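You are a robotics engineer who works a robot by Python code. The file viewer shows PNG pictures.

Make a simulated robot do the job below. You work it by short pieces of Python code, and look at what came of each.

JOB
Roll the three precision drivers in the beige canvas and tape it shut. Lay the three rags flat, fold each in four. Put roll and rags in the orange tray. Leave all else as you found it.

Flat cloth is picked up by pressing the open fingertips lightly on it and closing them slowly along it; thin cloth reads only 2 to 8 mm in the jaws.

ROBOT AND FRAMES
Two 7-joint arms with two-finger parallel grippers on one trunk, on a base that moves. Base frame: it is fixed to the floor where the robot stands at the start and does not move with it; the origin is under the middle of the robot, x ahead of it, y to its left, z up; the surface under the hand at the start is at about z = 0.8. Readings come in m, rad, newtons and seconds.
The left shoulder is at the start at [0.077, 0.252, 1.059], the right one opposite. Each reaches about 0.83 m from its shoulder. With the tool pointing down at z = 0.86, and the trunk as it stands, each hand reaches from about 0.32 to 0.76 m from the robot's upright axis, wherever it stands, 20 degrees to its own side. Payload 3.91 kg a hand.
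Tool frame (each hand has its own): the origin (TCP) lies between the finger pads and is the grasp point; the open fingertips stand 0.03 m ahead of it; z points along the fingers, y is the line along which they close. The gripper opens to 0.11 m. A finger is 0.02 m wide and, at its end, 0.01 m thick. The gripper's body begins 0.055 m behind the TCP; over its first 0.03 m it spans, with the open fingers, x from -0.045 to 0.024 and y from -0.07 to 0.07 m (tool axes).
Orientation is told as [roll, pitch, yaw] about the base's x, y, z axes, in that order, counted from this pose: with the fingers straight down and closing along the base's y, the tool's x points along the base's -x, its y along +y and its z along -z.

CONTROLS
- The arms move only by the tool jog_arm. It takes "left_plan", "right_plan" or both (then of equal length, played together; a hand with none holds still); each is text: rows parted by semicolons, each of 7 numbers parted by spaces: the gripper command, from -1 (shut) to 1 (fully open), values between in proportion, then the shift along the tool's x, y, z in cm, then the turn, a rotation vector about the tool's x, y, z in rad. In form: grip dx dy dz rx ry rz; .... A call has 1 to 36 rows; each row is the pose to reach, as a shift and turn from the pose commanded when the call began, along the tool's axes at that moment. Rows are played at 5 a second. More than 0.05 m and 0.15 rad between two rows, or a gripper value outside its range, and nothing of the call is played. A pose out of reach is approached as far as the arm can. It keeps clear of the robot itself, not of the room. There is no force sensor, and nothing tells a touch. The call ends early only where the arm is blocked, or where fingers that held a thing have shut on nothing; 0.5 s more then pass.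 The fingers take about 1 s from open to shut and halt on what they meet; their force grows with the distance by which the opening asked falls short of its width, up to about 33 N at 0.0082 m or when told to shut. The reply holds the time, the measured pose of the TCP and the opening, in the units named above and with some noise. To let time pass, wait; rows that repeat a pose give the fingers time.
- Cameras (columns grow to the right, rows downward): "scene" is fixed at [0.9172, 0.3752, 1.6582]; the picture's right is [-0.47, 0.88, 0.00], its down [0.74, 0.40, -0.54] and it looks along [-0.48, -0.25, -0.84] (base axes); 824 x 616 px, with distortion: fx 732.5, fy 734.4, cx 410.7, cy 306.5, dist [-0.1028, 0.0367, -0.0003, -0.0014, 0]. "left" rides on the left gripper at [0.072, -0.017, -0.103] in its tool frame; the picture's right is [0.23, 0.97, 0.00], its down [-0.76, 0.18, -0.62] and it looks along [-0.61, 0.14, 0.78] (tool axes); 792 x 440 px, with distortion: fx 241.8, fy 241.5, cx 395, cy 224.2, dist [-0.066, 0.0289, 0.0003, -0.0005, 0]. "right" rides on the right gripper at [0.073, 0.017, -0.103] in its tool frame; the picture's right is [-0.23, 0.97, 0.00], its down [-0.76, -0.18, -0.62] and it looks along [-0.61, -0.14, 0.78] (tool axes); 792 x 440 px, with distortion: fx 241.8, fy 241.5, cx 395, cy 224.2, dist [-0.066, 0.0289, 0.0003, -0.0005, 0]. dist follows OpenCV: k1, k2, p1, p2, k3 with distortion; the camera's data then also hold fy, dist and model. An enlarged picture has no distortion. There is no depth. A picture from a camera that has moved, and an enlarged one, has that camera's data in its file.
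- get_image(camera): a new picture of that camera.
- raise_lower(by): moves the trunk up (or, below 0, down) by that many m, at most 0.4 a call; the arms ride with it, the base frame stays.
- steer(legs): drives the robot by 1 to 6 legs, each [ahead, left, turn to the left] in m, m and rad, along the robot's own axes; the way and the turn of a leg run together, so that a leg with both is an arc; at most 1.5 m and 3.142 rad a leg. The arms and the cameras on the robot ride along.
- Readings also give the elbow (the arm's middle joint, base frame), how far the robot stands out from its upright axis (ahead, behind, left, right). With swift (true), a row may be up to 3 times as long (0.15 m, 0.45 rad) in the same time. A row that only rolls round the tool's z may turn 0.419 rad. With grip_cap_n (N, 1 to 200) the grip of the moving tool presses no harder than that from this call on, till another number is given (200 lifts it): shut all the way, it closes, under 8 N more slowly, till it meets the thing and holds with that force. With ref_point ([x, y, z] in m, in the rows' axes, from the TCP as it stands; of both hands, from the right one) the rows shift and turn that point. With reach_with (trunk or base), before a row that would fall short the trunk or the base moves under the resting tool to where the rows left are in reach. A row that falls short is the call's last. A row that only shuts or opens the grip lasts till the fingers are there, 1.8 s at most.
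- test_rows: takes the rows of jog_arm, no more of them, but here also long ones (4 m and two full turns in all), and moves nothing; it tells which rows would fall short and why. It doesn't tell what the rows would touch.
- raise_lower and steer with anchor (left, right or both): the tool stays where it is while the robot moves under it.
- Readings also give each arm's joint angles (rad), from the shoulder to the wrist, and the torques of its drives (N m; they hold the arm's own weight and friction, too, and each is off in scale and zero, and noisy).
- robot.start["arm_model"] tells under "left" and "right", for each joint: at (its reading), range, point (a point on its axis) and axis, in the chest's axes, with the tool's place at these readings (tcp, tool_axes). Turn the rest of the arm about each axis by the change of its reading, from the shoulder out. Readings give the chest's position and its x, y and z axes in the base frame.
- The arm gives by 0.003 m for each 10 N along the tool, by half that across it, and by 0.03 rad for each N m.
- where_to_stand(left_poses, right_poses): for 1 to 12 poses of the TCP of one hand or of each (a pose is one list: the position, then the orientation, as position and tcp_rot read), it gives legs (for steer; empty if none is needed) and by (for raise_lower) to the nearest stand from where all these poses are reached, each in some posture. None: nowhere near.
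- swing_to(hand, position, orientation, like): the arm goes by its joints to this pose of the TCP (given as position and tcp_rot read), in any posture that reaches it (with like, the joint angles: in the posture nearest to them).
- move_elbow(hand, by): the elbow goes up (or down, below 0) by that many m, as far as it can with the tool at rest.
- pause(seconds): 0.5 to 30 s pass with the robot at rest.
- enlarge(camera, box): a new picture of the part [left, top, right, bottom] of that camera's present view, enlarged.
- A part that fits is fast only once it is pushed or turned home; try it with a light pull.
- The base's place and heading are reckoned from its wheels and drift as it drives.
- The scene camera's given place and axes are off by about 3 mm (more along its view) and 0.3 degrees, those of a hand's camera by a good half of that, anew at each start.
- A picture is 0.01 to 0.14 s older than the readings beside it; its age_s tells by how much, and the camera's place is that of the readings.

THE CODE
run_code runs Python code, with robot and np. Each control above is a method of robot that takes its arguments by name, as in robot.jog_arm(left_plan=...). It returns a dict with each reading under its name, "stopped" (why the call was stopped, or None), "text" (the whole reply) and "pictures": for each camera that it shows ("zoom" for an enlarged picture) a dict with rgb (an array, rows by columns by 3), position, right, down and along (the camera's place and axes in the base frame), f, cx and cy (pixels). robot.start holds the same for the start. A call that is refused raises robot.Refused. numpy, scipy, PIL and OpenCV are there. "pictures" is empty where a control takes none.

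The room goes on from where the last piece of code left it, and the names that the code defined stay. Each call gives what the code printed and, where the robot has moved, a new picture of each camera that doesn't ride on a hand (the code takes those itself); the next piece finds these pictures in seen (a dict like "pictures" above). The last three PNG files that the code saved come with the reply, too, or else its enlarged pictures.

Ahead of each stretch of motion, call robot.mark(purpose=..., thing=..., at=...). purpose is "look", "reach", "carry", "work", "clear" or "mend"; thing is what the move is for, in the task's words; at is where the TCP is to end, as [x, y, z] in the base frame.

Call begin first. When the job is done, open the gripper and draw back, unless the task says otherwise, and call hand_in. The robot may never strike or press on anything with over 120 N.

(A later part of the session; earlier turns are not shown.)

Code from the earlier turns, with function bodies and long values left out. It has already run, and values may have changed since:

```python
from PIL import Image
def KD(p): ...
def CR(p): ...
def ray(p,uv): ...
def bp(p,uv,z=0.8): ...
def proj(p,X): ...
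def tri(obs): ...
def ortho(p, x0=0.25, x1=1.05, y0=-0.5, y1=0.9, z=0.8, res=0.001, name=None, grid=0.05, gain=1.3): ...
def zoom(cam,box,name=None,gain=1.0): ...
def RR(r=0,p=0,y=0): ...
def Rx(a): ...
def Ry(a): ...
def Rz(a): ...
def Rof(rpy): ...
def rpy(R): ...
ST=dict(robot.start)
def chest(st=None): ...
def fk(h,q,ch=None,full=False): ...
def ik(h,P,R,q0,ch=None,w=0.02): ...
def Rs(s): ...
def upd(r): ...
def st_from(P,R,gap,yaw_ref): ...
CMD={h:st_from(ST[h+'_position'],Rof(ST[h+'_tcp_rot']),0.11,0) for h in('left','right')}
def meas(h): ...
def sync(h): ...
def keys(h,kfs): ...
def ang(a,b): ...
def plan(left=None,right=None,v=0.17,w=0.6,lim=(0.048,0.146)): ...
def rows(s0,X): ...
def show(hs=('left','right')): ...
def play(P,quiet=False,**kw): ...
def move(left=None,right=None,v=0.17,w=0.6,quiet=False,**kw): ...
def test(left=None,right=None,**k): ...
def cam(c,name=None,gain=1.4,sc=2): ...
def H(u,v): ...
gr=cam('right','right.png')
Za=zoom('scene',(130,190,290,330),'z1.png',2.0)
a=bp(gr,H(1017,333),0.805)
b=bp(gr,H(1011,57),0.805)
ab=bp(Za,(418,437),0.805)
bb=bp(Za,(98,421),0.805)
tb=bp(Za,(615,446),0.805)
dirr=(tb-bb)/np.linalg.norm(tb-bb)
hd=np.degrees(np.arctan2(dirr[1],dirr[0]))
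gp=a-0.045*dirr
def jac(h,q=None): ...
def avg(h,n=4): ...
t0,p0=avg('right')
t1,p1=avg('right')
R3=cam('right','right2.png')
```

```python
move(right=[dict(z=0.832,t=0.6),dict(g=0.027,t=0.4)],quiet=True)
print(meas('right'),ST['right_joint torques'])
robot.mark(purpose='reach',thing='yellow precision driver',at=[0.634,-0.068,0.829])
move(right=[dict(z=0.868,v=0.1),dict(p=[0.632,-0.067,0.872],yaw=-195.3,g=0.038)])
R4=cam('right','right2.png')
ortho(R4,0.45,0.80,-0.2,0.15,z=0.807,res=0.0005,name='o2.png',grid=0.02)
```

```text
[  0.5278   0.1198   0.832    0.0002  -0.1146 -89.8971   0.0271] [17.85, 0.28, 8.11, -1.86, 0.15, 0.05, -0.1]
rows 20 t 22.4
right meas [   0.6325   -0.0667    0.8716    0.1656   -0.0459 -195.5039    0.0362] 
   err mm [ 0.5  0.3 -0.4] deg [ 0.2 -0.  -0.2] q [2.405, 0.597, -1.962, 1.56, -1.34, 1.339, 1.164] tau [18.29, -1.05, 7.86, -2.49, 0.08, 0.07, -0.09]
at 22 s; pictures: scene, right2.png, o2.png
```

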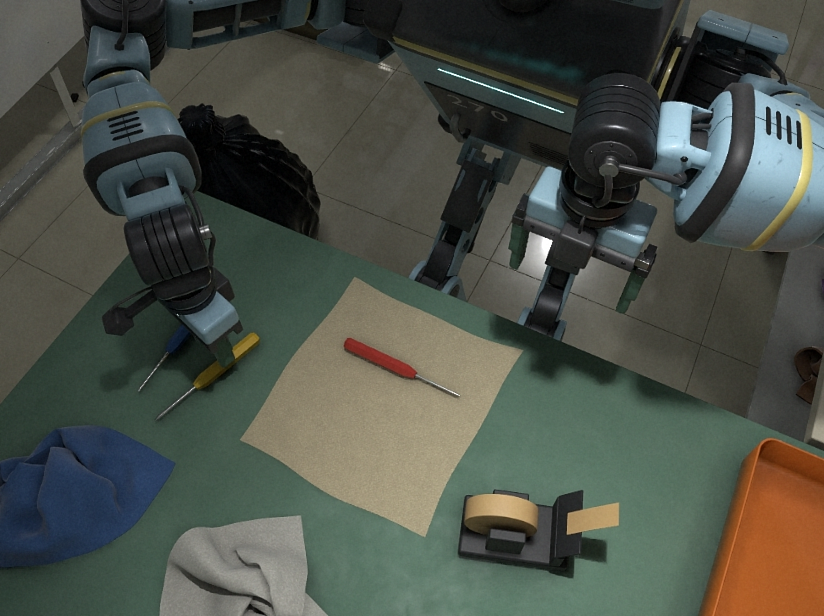

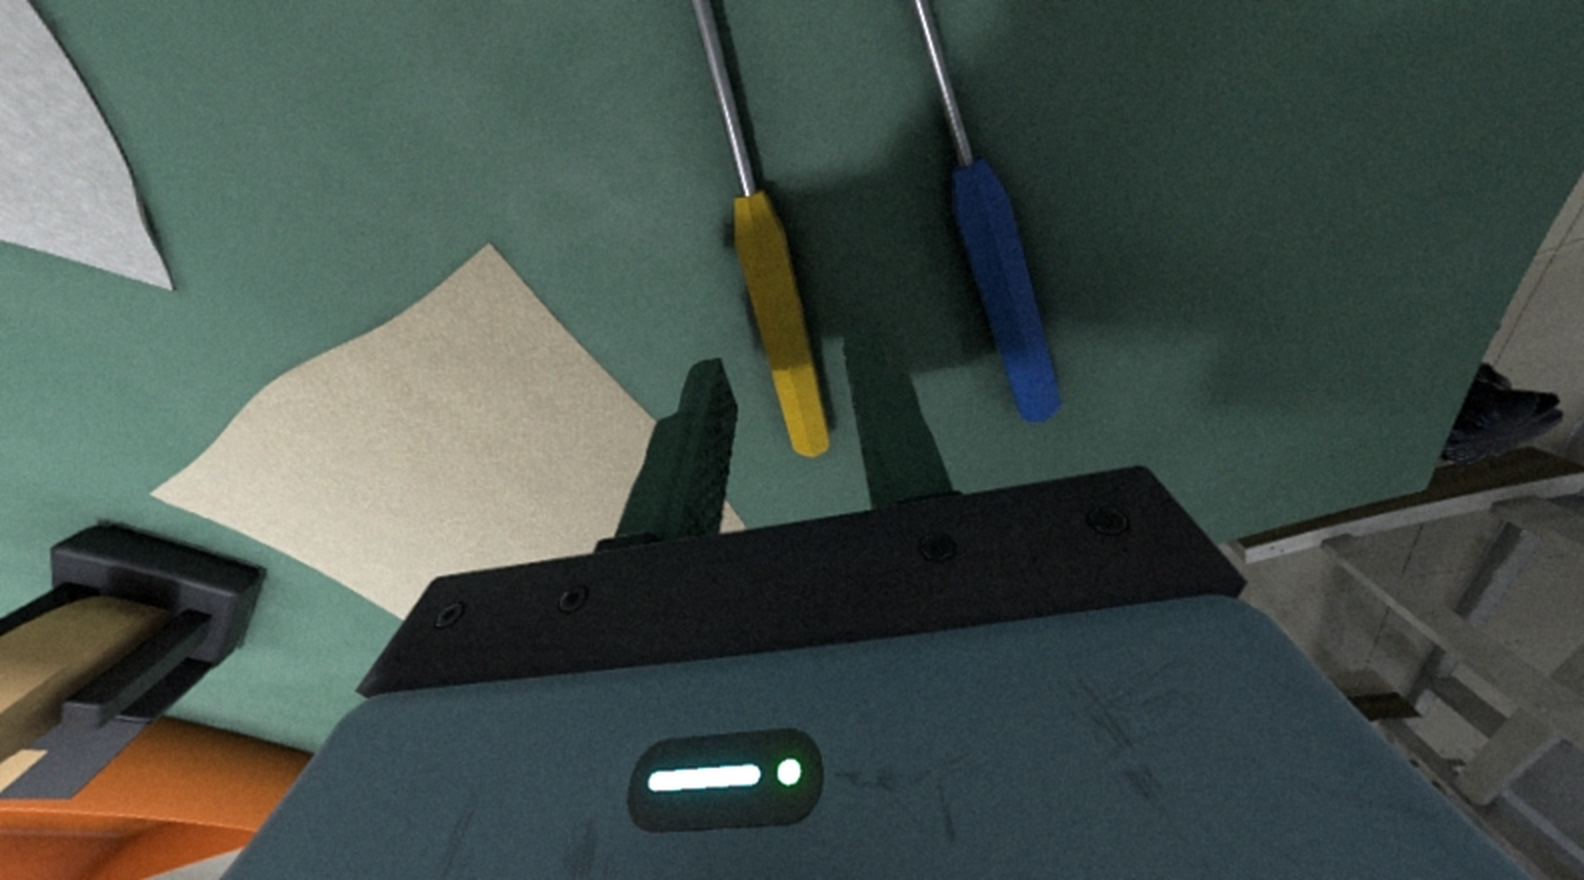

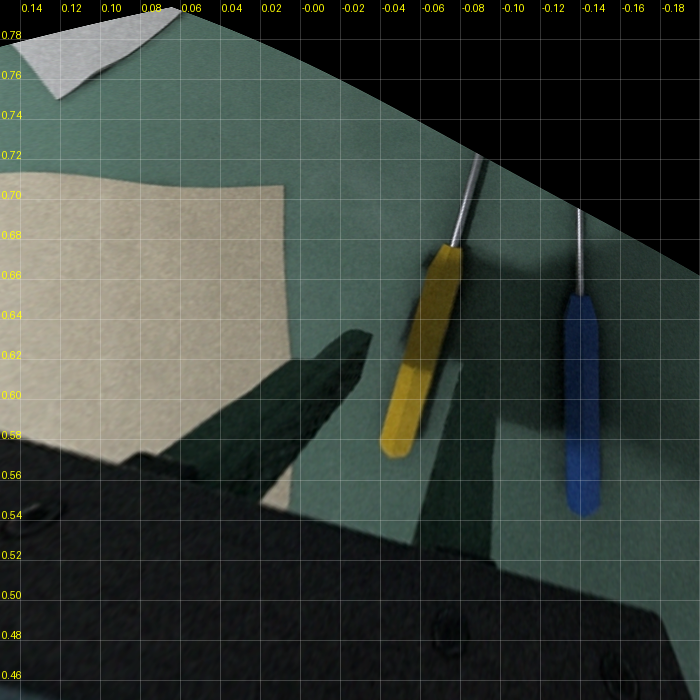

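```python
move(right=[dict(p=[0.633,-0.0645,0.8285],yaw=-195.3,g=0.032,v=0.07)])
move(right=[dict(g=0.0,t=1.0)])
assert 0.012<ST['right_finger_gap']<0.022
robot.mark(purpose='carry',thing='yellow precision driver',at=[0.559,0.12,0.832])
move(right=[dict(dz=0.04,v=0.1),dict(p=[0.561,0.112,0.868],yaw=-91),dict(p=[0.5585,0.119,0.850],yaw=-90,v=0.06)])
R5=cam('right','right2.png')
ortho(R5,0.46,0.64,0.02,0.24,z=0.809,res=0.0003,name='o2.png',grid=0.01)
```

```text
rows 4 t 23.5
right meas [   0.6338   -0.0638    0.8288    0.0248   -0.1257 -195.3892    0.0334] 
   err mm [0.8 0.7 0.3] deg [ 0.  -0.1 -0.1] q [2.33, 0.579, -1.981, 1.543, -1.395, 1.274, 1.175] tau [17.44, -1.67, 7.39, -2.47, -0.01, -0.14, -0.06]
rows 5 t 25.5
right meas [   0.6336   -0.064     0.8287   -0.1961   -0.0649 -195.3893    0.0173] 
   err mm [0.6 0.5 0.2] deg [-0.2 -0.1 -0.1] q [2.332, 0.578, -1.983, 1.543, -1.395, 1.278, 1.176] tau [18.67, -0.79, 7.84, -2.28, 0.12, 0.04, -0.09]
rows 23 t 30.5
right meas [  0.5598   0.1195   0.8504   0.0007   0.2292 -90.1836   0.0173] 
   err mm [1.3 0.5 0.4] deg [ 0.   0.2 -0.2] q [2.304, 0.23, -1.834, 1.614, -1.41, 1.342, -0.222] tau [17.73, -0.02, 8.26, -2.31, 0.08, 0.0, -0.05]
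at 30 s; pictures: scene, right2.png, o2.png
```

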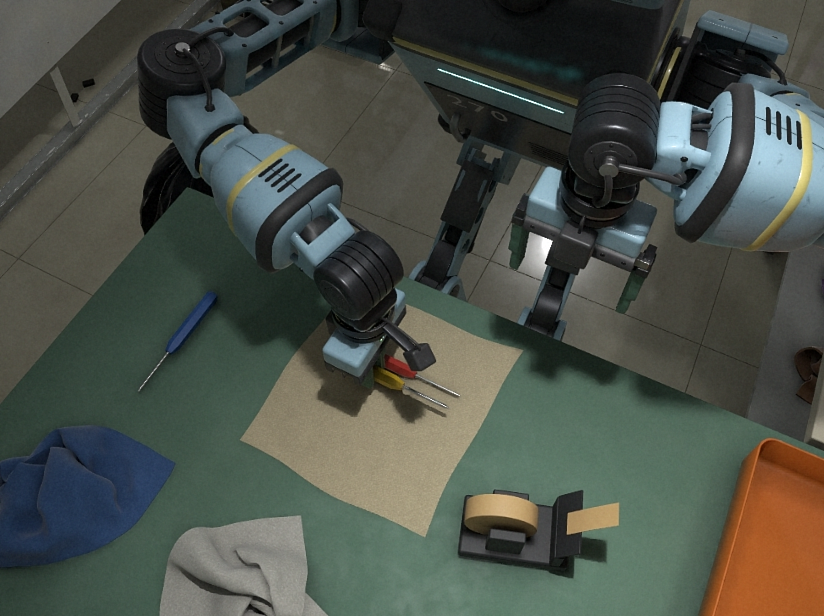

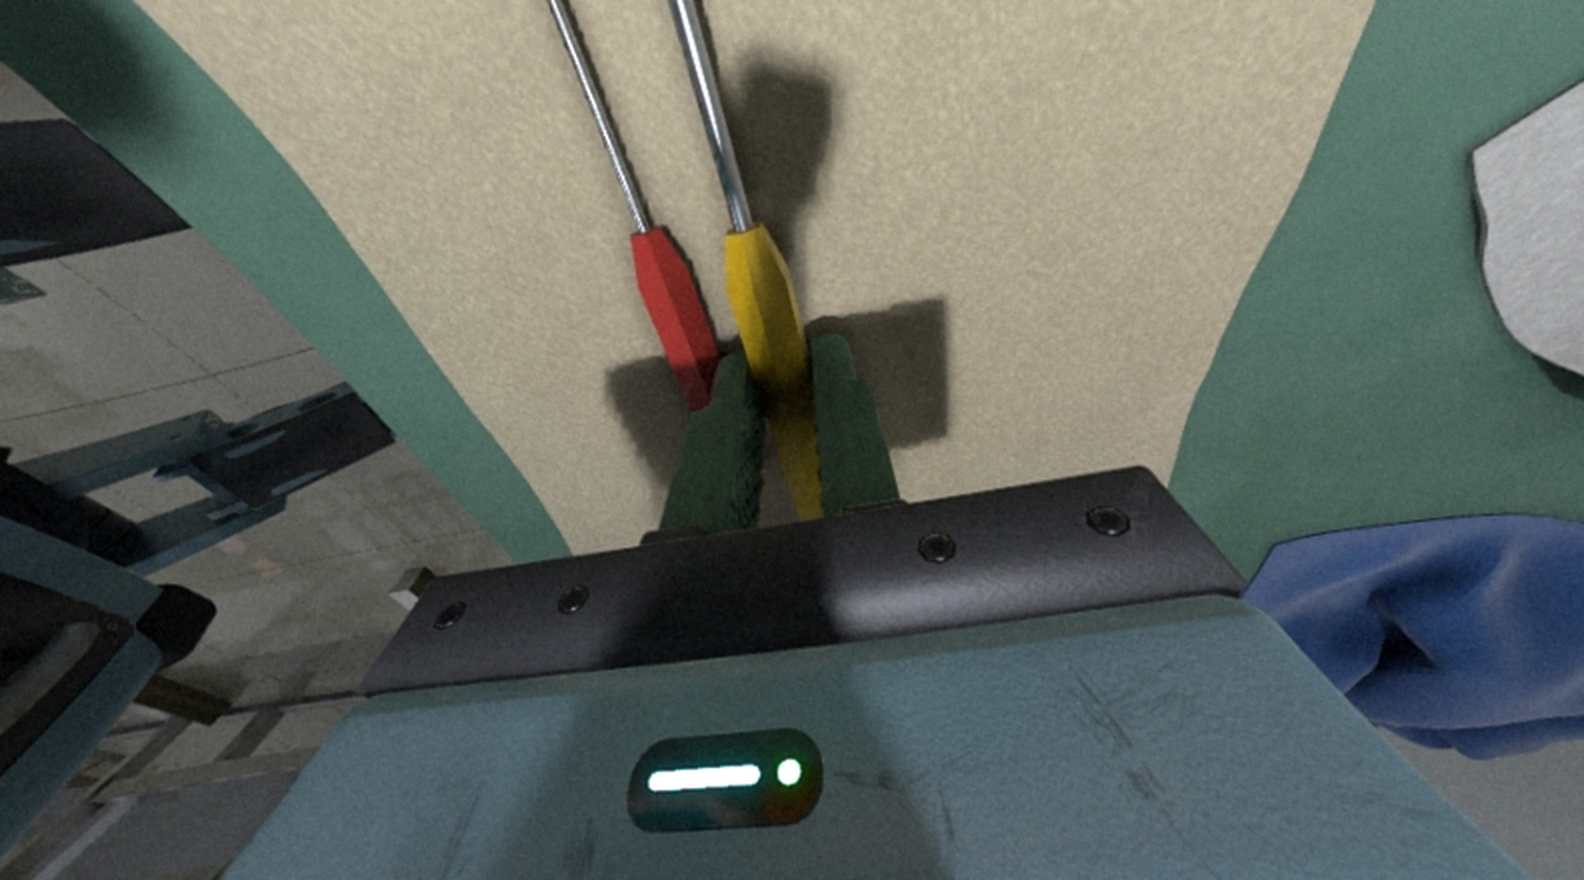

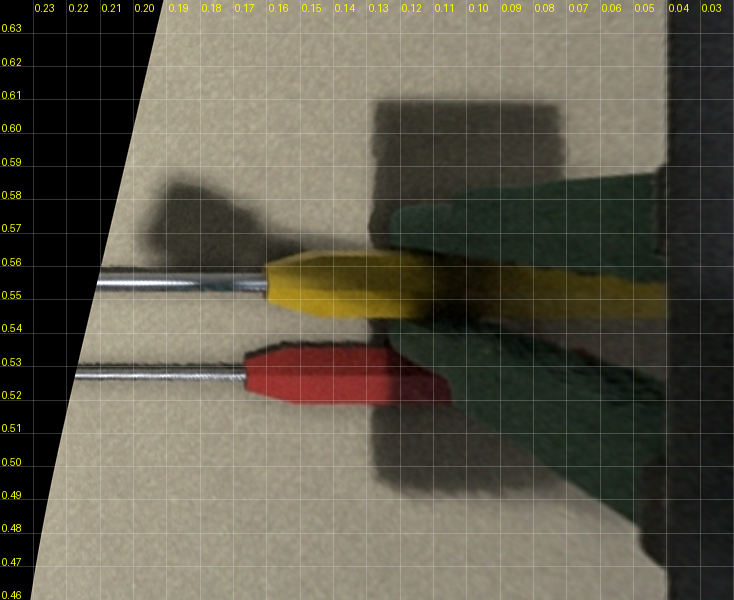

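```python
move(right=[dict(x=0.5568,z=0.832,t=0.8),dict(g=0.022,t=0.4)],quiet=True)
print(meas('right'),ST['right_joint torques'])
robot.mark(purpose='reach',thing='blue precision driver',at=[0.608,-0.141,0.829])
move(right=[dict(z=0.866,v=0.08),dict(p=[0.606,-0.138,0.872],yaw=-178,g=0.036),dict(p=[0.6073,-0.1416,0.8285],yaw=-179.4,g=0.033,v=0.07)])
R6=cam('right','right2.png',2)
```

```text
[  0.5582   0.1195   0.8316   0.0582   0.2863 -90.1833   0.0221] [18.22, 0.06, 8.03, -2.02, 0.17, 0.06, -0.1]
rows 23 t 36.8
right meas [   0.608    -0.1404    0.8286    0.1134    0.1158 -179.3931    0.0322] 
   err mm [0.7 1.2 0.1] deg [0.1 0.1 0. ] q [2.347, 0.803, -1.988, 1.676, -1.447, 1.293, 0.817] tau [15.96, -1.49, 7.58, -2.65, -0.21, -0.18, -0.19]
at 37 s; pictures: scene, right2.png
```

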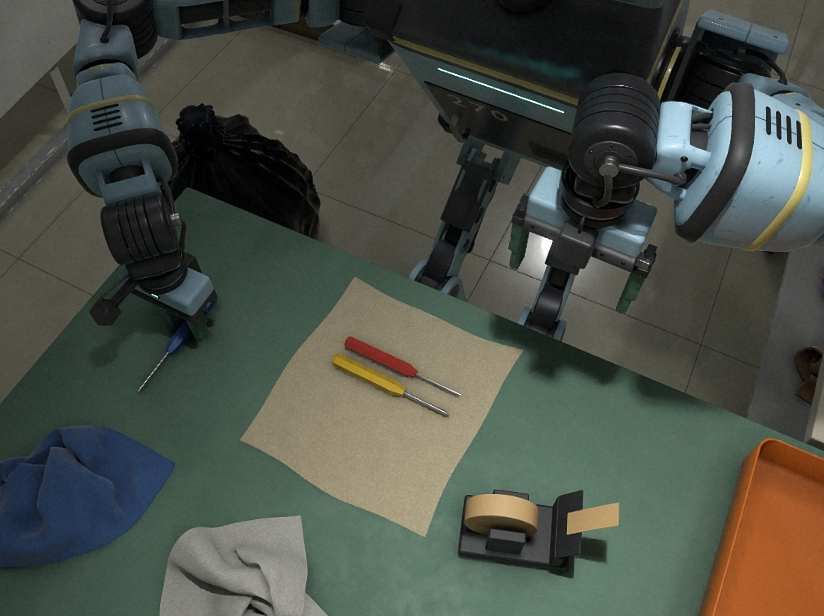

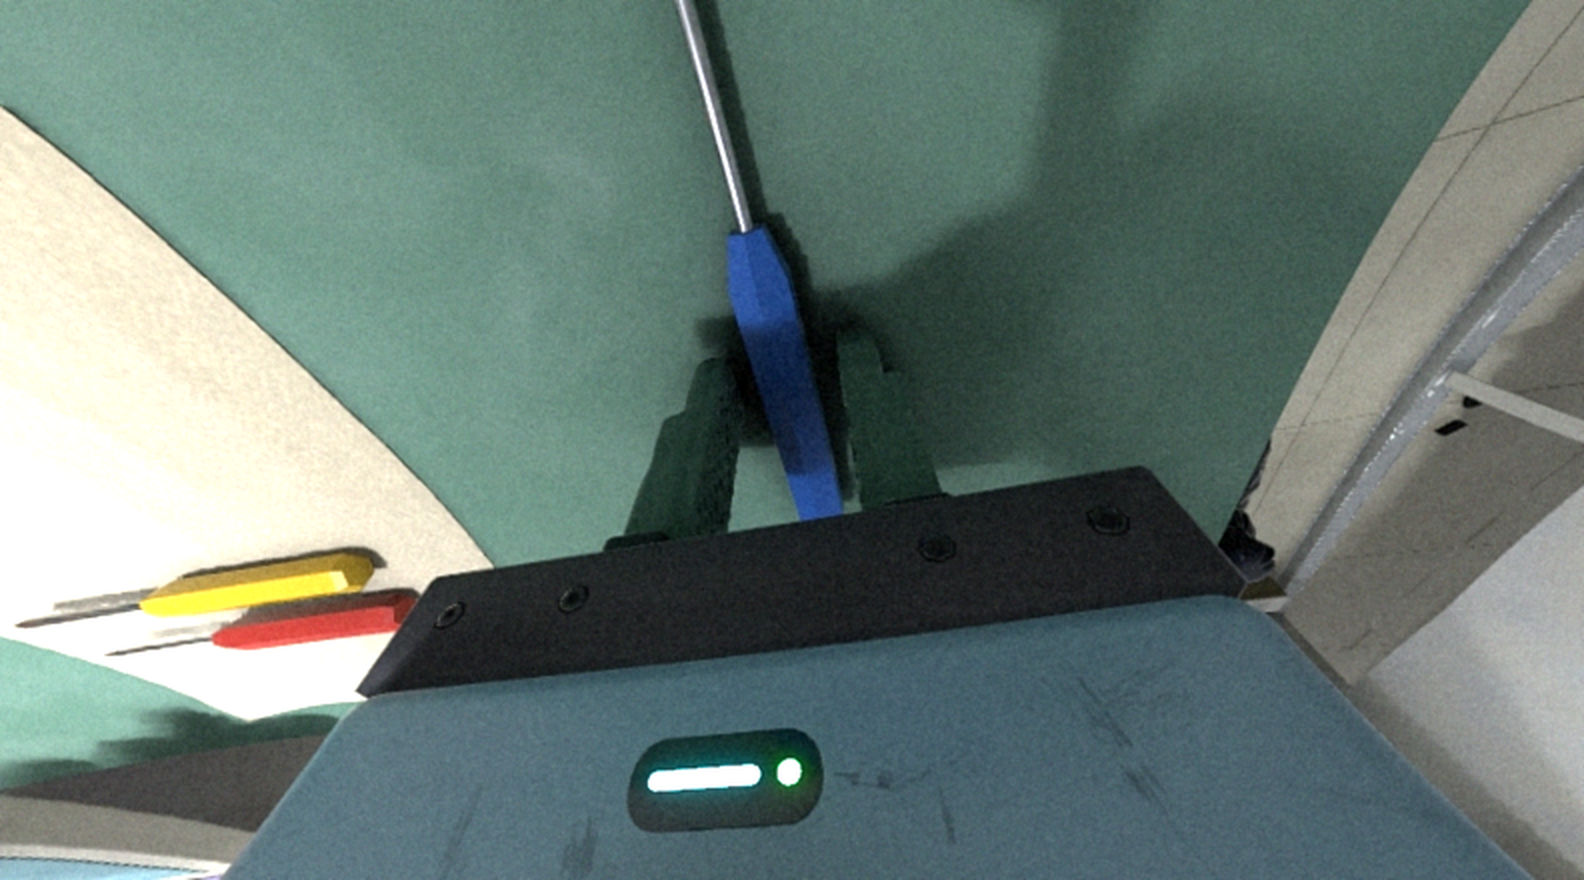

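```python
move(right=[dict(g=0.0,t=1.0)])
assert 0.012<ST['right_finger_gap']<0.022
robot.mark(purpose='carry',thing='blue precision driver',at=[0.543,0.12,0.847])
move(right=[dict(dz=0.042,v=0.1),dict(p=[0.544,0.11,0.875],yaw=-91),dict(p=[0.5415,0.119,0.852],yaw=-90,v=0.06)])
R7=cam('right','right2.png')
ortho(R7,0.46,0.64,0.02,0.24,z=0.809,res=0.0003,name='o2.png',grid=0.01)
```

```text
rows 5 t 38.8
right meas [   0.6079   -0.1404    0.8285   -0.2303    0.1124 -179.4504    0.0173] 
   err mm [0.6 1.2 0. ] deg [-0.2  0.1 -0.1] q [2.347, 0.801, -1.99, 1.677, -1.45, 1.295, 0.822] tau [16.88, -1.5, 7.95, -2.01, 0.07, 0.05, -0.09]
rows 22 t 43.7
right meas [  0.5426   0.12     0.8521   0.0009   0.1719 -90.2981   0.0173] 
   err mm [1.1 1.  0.1] deg [ 0.   0.2 -0.3] q [2.3, 0.244, -1.82, 1.682, -1.429, 1.347, -0.162] tau [17.8, 0.68, 8.15, -1.75, 0.02, -0.02, -0.06]
at 44 s; pictures: scene, right2.png, o2.png
```

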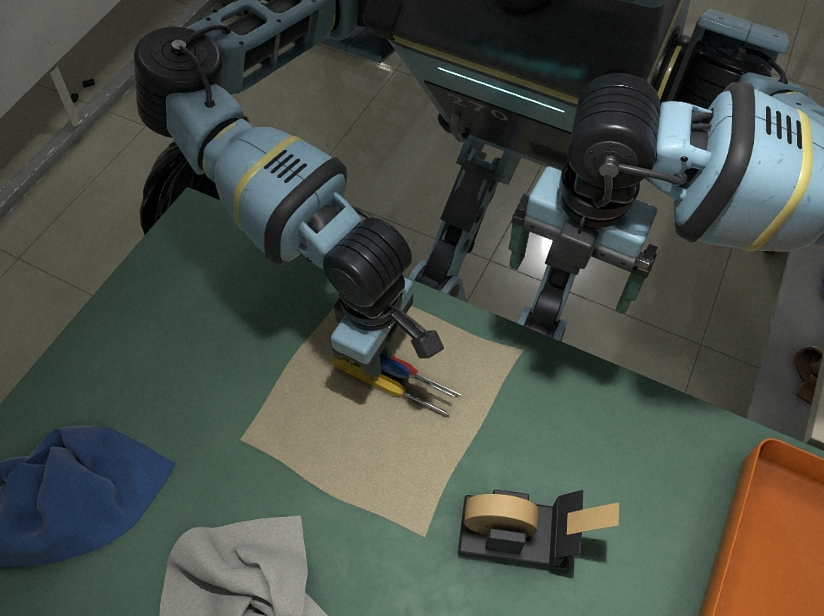

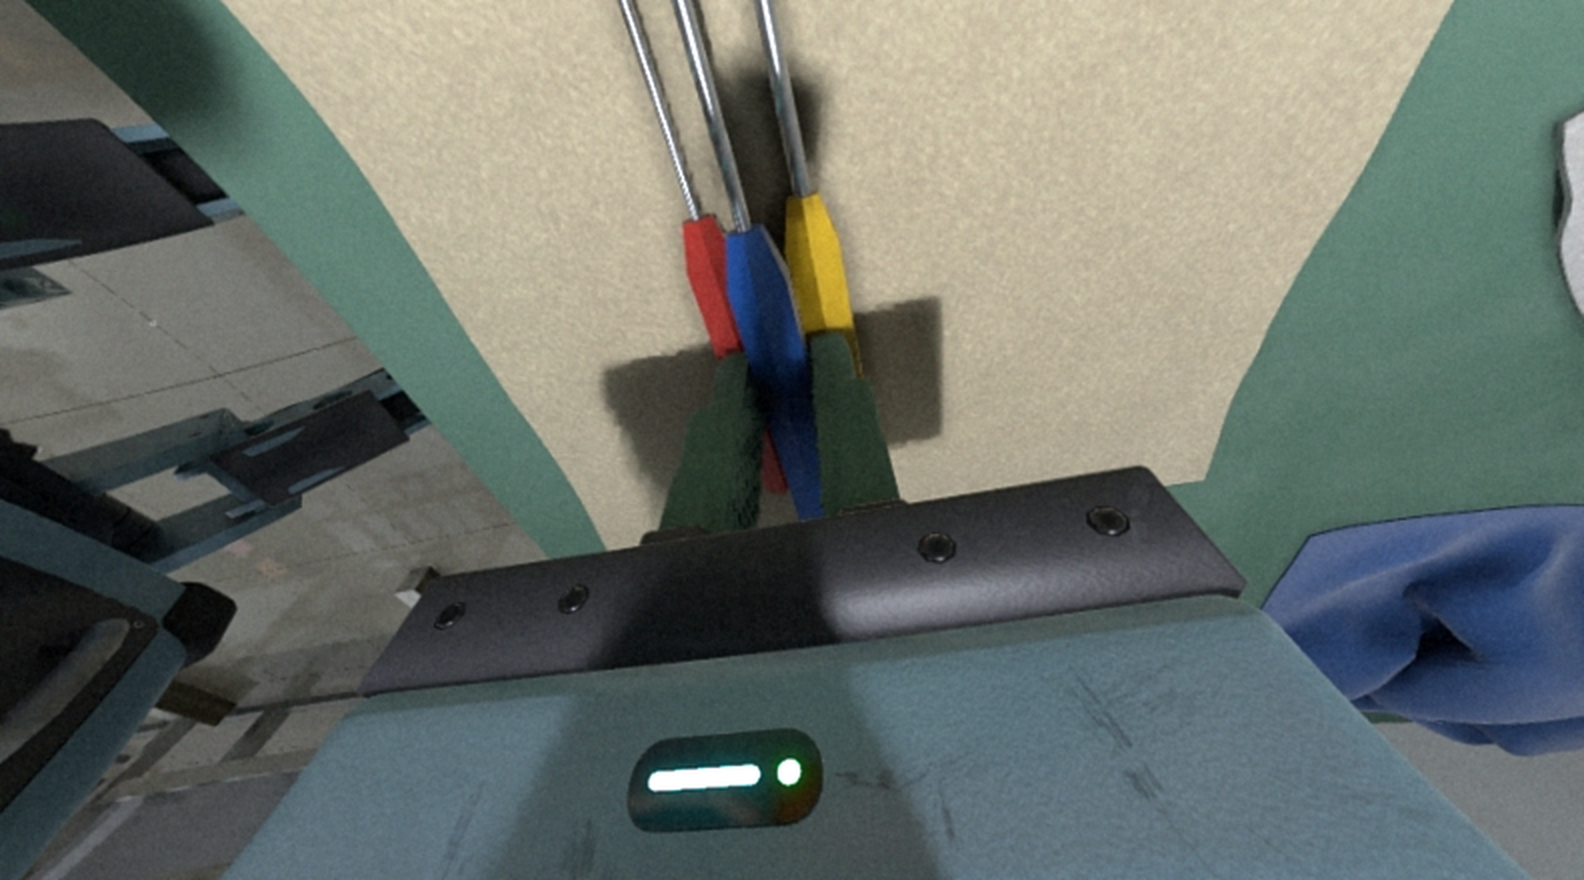

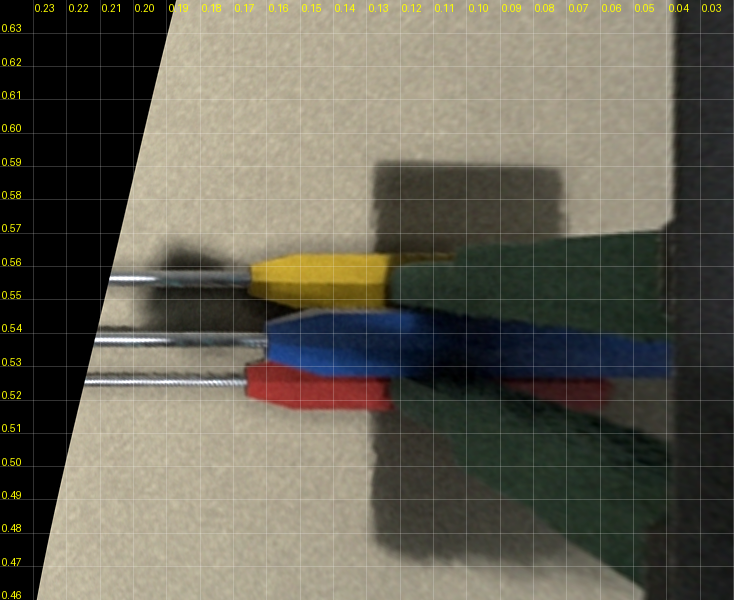

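```python
_rows=rows
def rows(s0,X):
    X=np.array(X);X[X[:,6]<0.0125,6]=0
    return _rows(s0,X)
move(right=[dict(x=0.5402,z=0.8475,t=0.4),dict(g=0.026,t=0.4)],quiet=True)
print(meas('right'),ST['right_joint torques'])
robot.mark(purpose='reach',thing='near edge of the beige canvas',at=[0.441,0.0475,0.83])
sync('left')
Lk=[dict(p=[0.452,0.305,1.02]),dict(p=[0.441,0.24,0.875],roll=0,pitch=0,yaw=0,g=0.045),dict(p=[0.441,0.2385,0.845],v=0.08)]
Rk=[dict(z=0.885,v=0.1),dict(p=[0.445,0.049,0.878],yaw=0,g=0.045),dict(p=[0.441,0.0475,0.845],v=0.08)]
test(Lk,Rk)
move(Lk,Rk,grip_cap_n=20)
L8=cam('left','left.png');R8=cam('right','right.png')
a=ortho(L8,0.40,0.64,0.14,0.30,z=0.80,res=0.0004,name='o1.png',grid=0.02,gain=1.1);b=ortho(R8,0.40,0.64,-0.02,0.14,z=0.80,res=0.0004,name='o2.png',grid=0.02,gain=1.1)
def hcat(names,out):
    I=[Image.open(n) for n in names];W=Image.new('RGB',(sum(i.width for i in I),max(i.height for i in I)));x=0
    for i in I: W.paste(i,(x,0));x+=i.width
    W.save(out)
hcat(['o1.png','o2.png'],'o3.png');cam('left','left.png');cam('right','right.png');hcat(['o1.png','o2.png'],'o3.png')
```

```text
[  0.5416   0.1202   0.8472  -0.0002   0.0573 -89.7825   0.0262] [17.62, 0.72, 8.21, -1.99, 0.17, 0.05, -0.09]
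22 rows: every row is in reach
rows 22 t 49.8
left meas [0.4412 0.2387 0.8449 0.114  0.2867 0.1146 0.0442] 
   err mm [ 0.2  0.2 -0.1] deg [0.1 0.3 0.1] q [2.29, 0.571, -1.812, 2.218, 1.583, -1.368, 1.63] tau [10.35, -0.17, 8.89, -0.87, 0.07, 0.03, 0.01]
right meas [ 0.4414  0.0482  0.8442  0.2298  0.1134 -0.2865  0.0451] 
   err mm [ 0.4  0.7 -0.8] deg [ 0.2  0.1 -0.3] q [2.283, 0.506, -1.801, 2.187, -1.559, 1.363, -1.47] tau [15.06, 0.17, 7.49, -1.06, 0.15, 0.03, -0.1]
at 50 s; pictures: scene, left.png, right.png, o3.png
```

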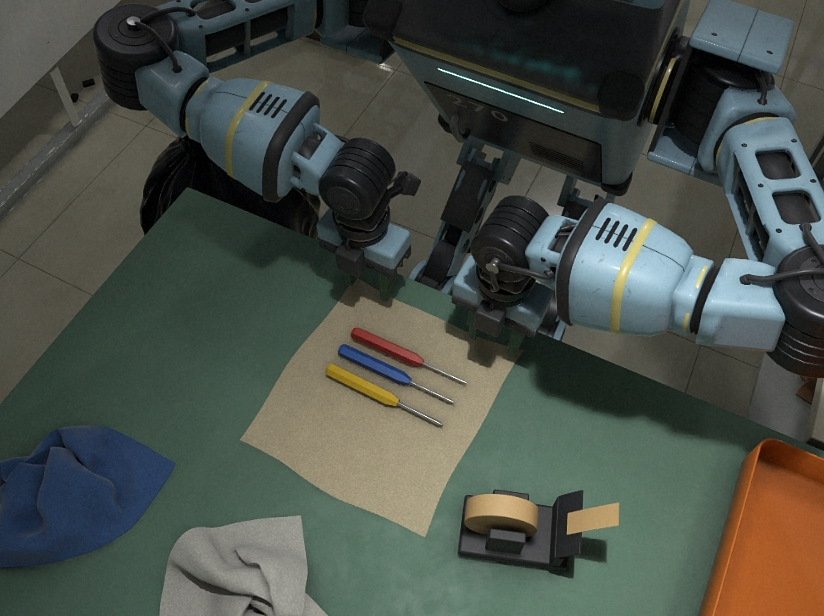

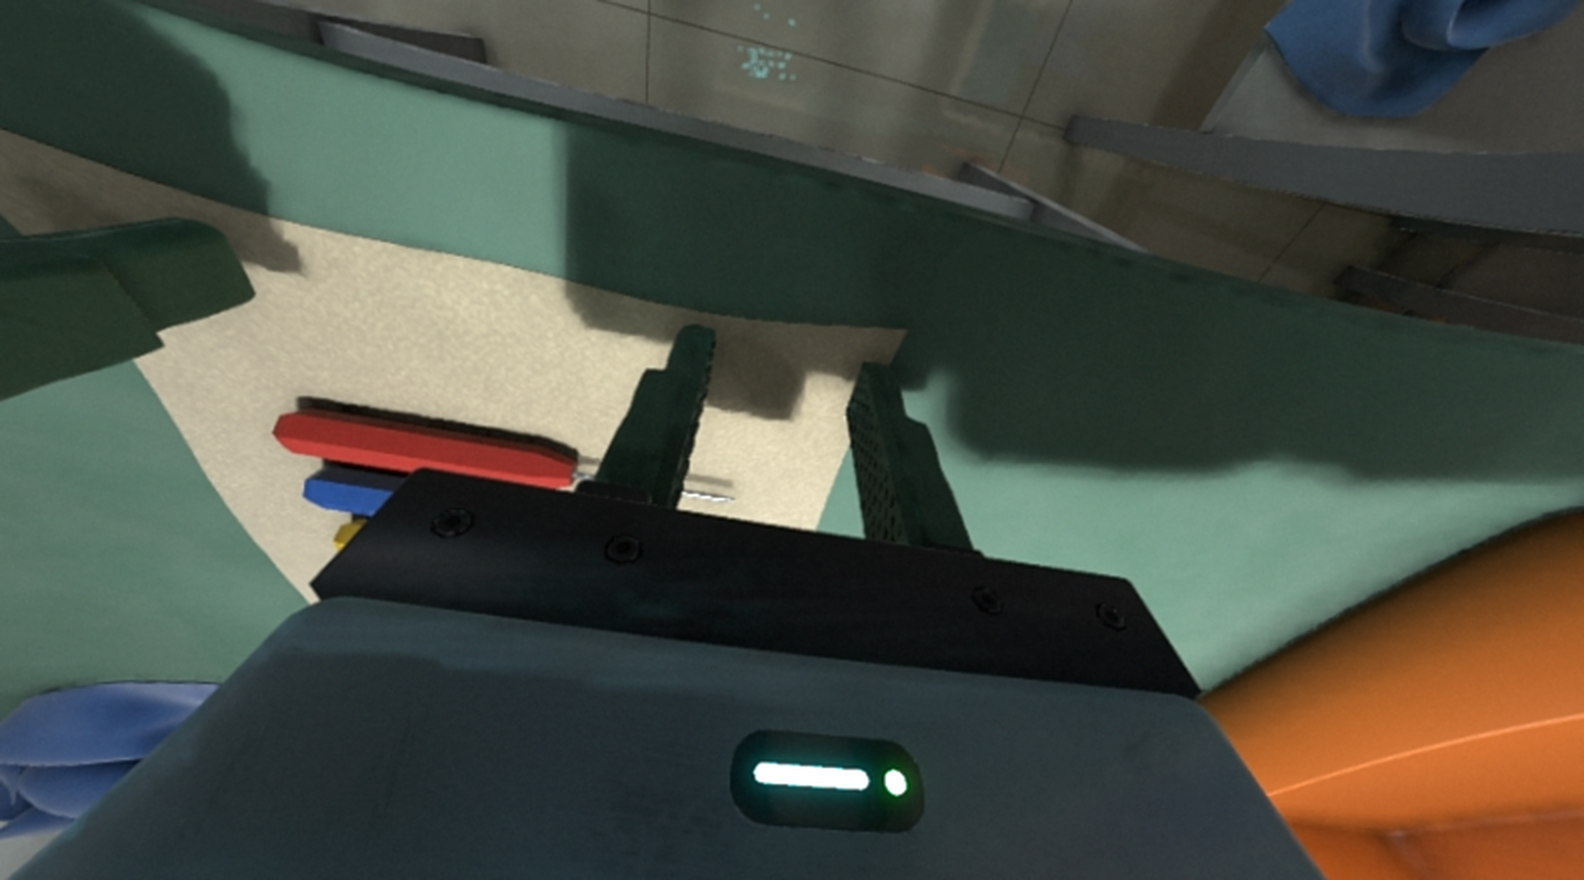

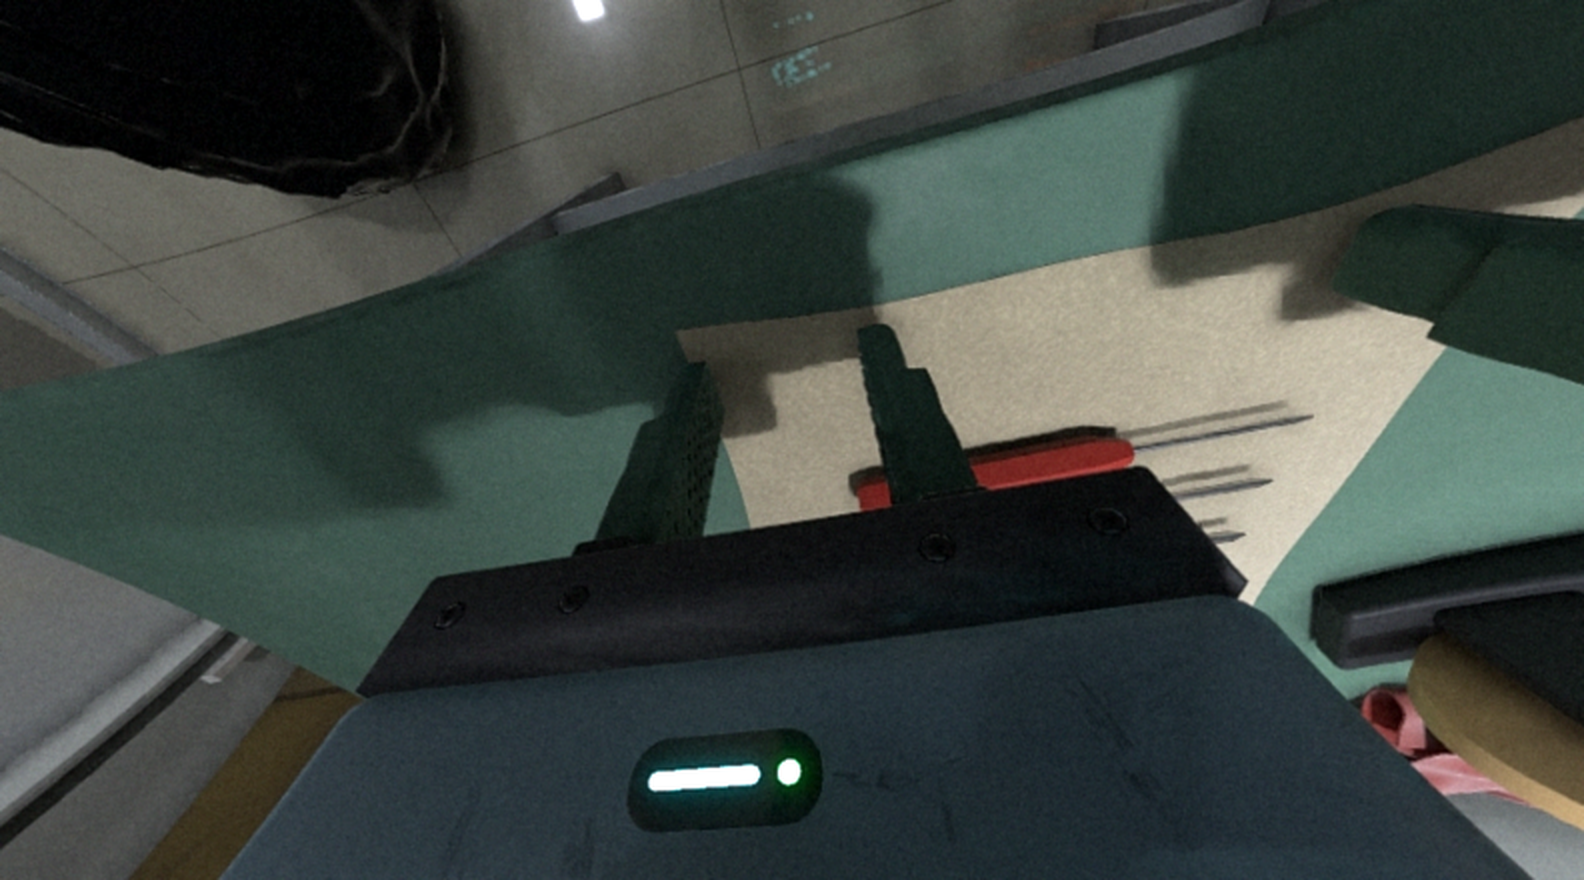

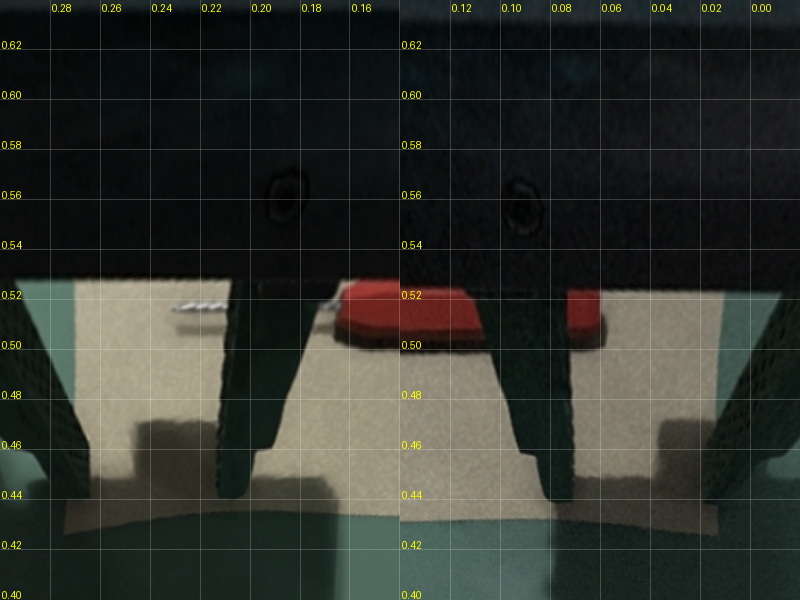

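```python
def zs(): return zoom('scene',(270,250,560,466),'zs.png',1.4)
def fz(h,t0):
    J=jac(h);dt=np.array(ST[h+'_joint torques'])-t0
    return -(dt[0]*J[2,0]+dt[2]*J[2,2])/(J[2,0]**2+J[2,2]**2)
T0={h:np.array(ST[h+'_joint torques']) for h in CMD}
move([dict(p=[0.4415,0.2385,0.829],t=0.8)],[dict(p=[0.4405,0.0475,0.829],t=0.8)])
print([round(fz(h,T0[h]),1) for h in CMD])
```

```text
rows 4 t 51.3
left meas [0.4413 0.2388 0.8288 0.1141 0.2294 0.1146 0.0442] 
   err mm [-0.2  0.3 -0.2] deg [0.1 0.2 0.1] q [2.258, 0.567, -1.833, 2.211, 1.539, -1.353, 1.635] tau [10.53, -0.58, 8.72, -0.49, 0.1, 0.06, 0.06]
right meas [0.4416 0.0482 0.8303 0.     0.     0.1146 0.0454] 
   err mm [1.1 0.7 1.3] deg [ 0.  -0.   0.1] q [2.255, 0.499, -1.822, 2.182, -1.597, 1.353, -1.47] tau [13.8, -0.94, 5.94, -1.36, 0.04, -0.08, -0.08]
[np.float64(-0.0), np.float64(4.7)]
at 51 s; pictures: scene
```

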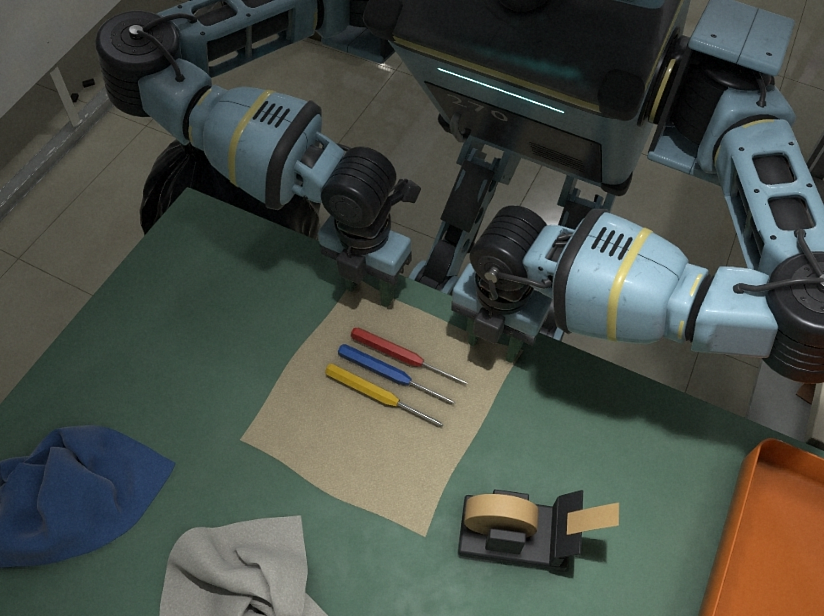

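```python
for i in range(3):
    move([dict(dz=-0.002,t=0.2)],quiet=True)
    e=meas('left')[2]-CMD['left'][2];f=fz('left',T0['left']);print(CMD['left'][2],meas('left')[2],f)
    if e>0.0009 or f>3: break
robot.mark(purpose='work',thing='near edge of the beige canvas',at=[0.441,0.0625,0.83])
move([dict(dy=-0.012,g=0.013,t=1.4),dict(dy=-0.003,g=0,t=0.4)],[dict(dy=0.012,g=0.013,t=1.4),dict(dy=0.003,g=0,t=0.4)])
cam('left','left.png',1.8);cam('right','right.png',1.8);zs()
```

```text
0.827 0.8285 4.738739223539671
rows 9 t 54.0
left meas [ 0.4414  0.2228  0.8286  0.0002  0.1146 -0.1146  0.0019] 
   err mm [-0.1 -0.7  1.6] deg [ 0.   0.1 -0.1] q [2.248, 0.517, -1.82, 2.189, 1.538, -1.356, 1.658] tau [8.81, -0.19, 7.46, -0.56, 0.23, 0.39, 0.02]
right meas [ 0.4411  0.0631  0.8301 -0.172   0.057   0.1146  0.0065] 
   err mm [0.6 0.6 1.1] deg [-0.2  0.1  0.1] q [2.248, 0.45, -1.812, 2.152, -1.59, 1.358, -1.45] tau [13.93, -0.72, 6.9, -1.15, 0.09, -0.11, -0.09]
at 54 s; pictures: scene, left.png, right.png, zs.png
```

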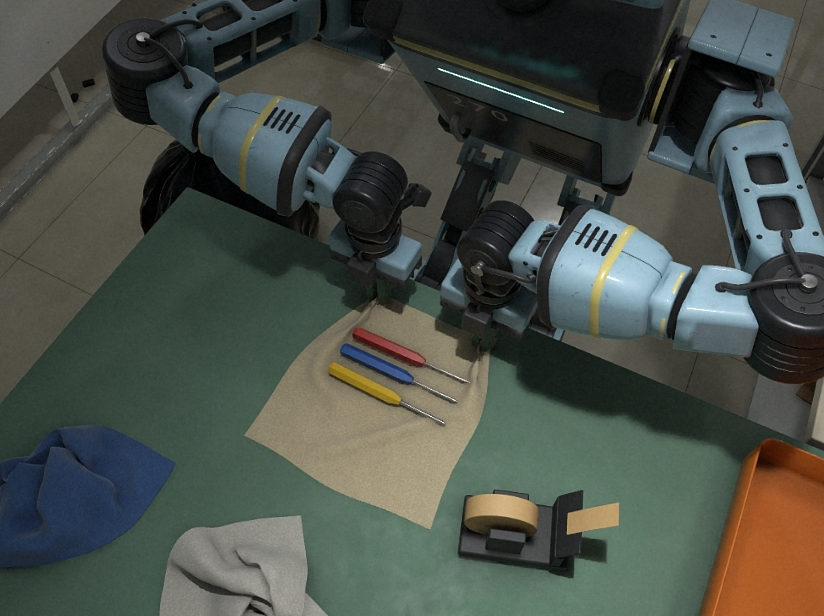

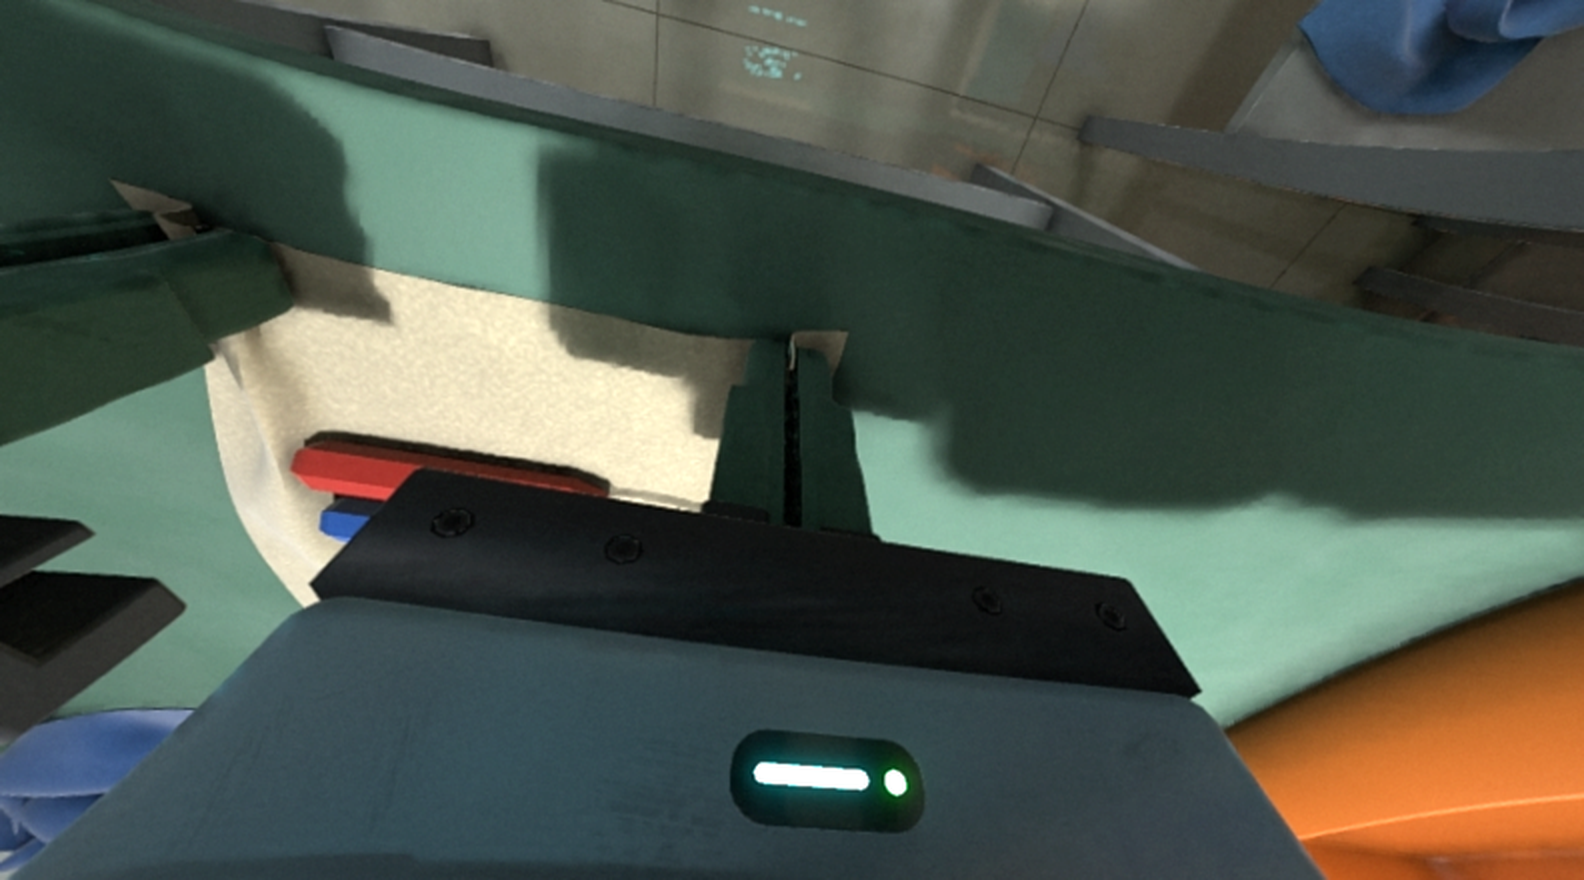

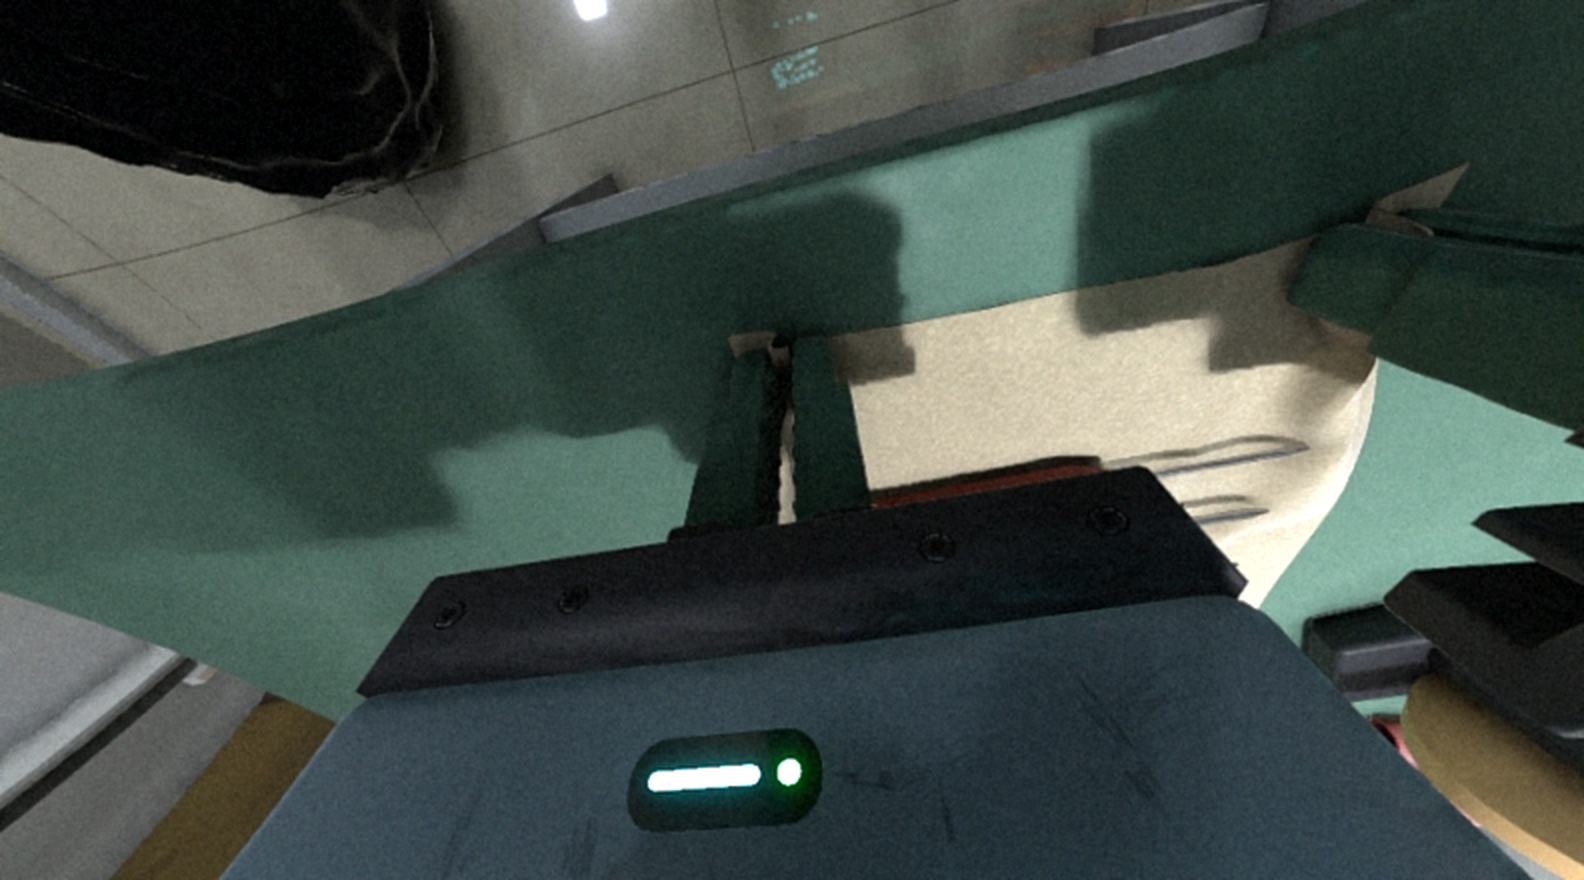

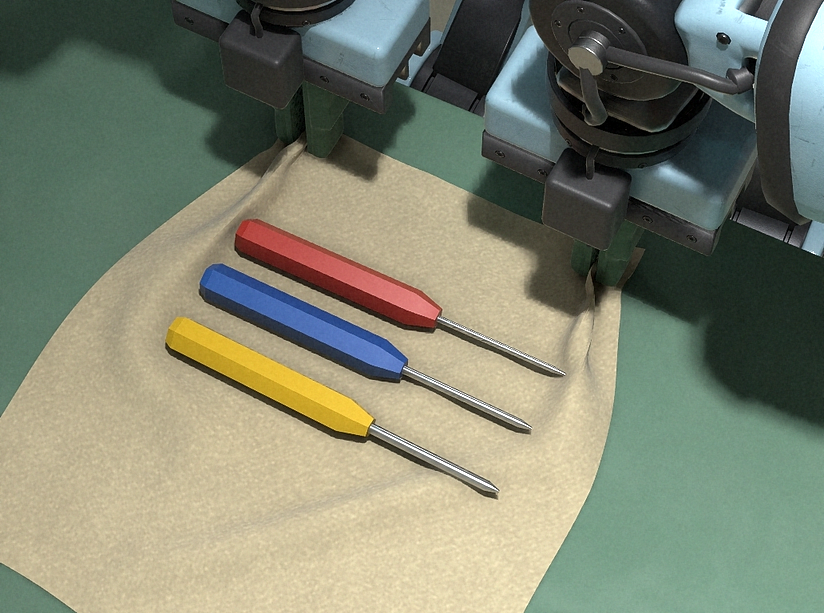

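```python
def foldk(y,dz,pm):
    return [dict(tip=[0.455,y,0.828+dz],pitch=8,v=0.06),dict(tip=[0.50,y,0.853+dz],pitch=22,v=0.06),dict(tip=[0.55,y,0.848+dz],pitch=38,v=0.06),dict(tip=[0.589,y,0.830+dz],pitch=pm,v=0.05)]
Lk=foldk(0.2235,-0.002,50);Rk=foldk(0.0625,0,50)
test(Lk,Rk)
```

```text
18 rows: left hand would fall short: row 17, 18 (row 17: joint 6 at its end (1 is at the shoulder); short by 0.006 m and 0.017 rad; no clear posture reaches the last pose from here; it does with the base 0.1 m ahead and 0.0 to the left; it does with the tool turned by [0.0, -0.524, 0.0] rad about the base axes; with reach_with the robot looks for a place from which the rows are in reach)
right hand would fall short: row 17, 18 (row 17: joint 6 at its end (1 is at the shoulder); short by 0.007 m and 0.035 rad; no clear posture reaches the last pose from here; it does with the base 0.1 m ahead and 0.0 to the left; it does with the tool turned by [0.244, -0.367, -0.279] rad about the base axes; with reach_with the robot looks for a place from which the rows are in reach)
at 54 s; pictures: scene
```

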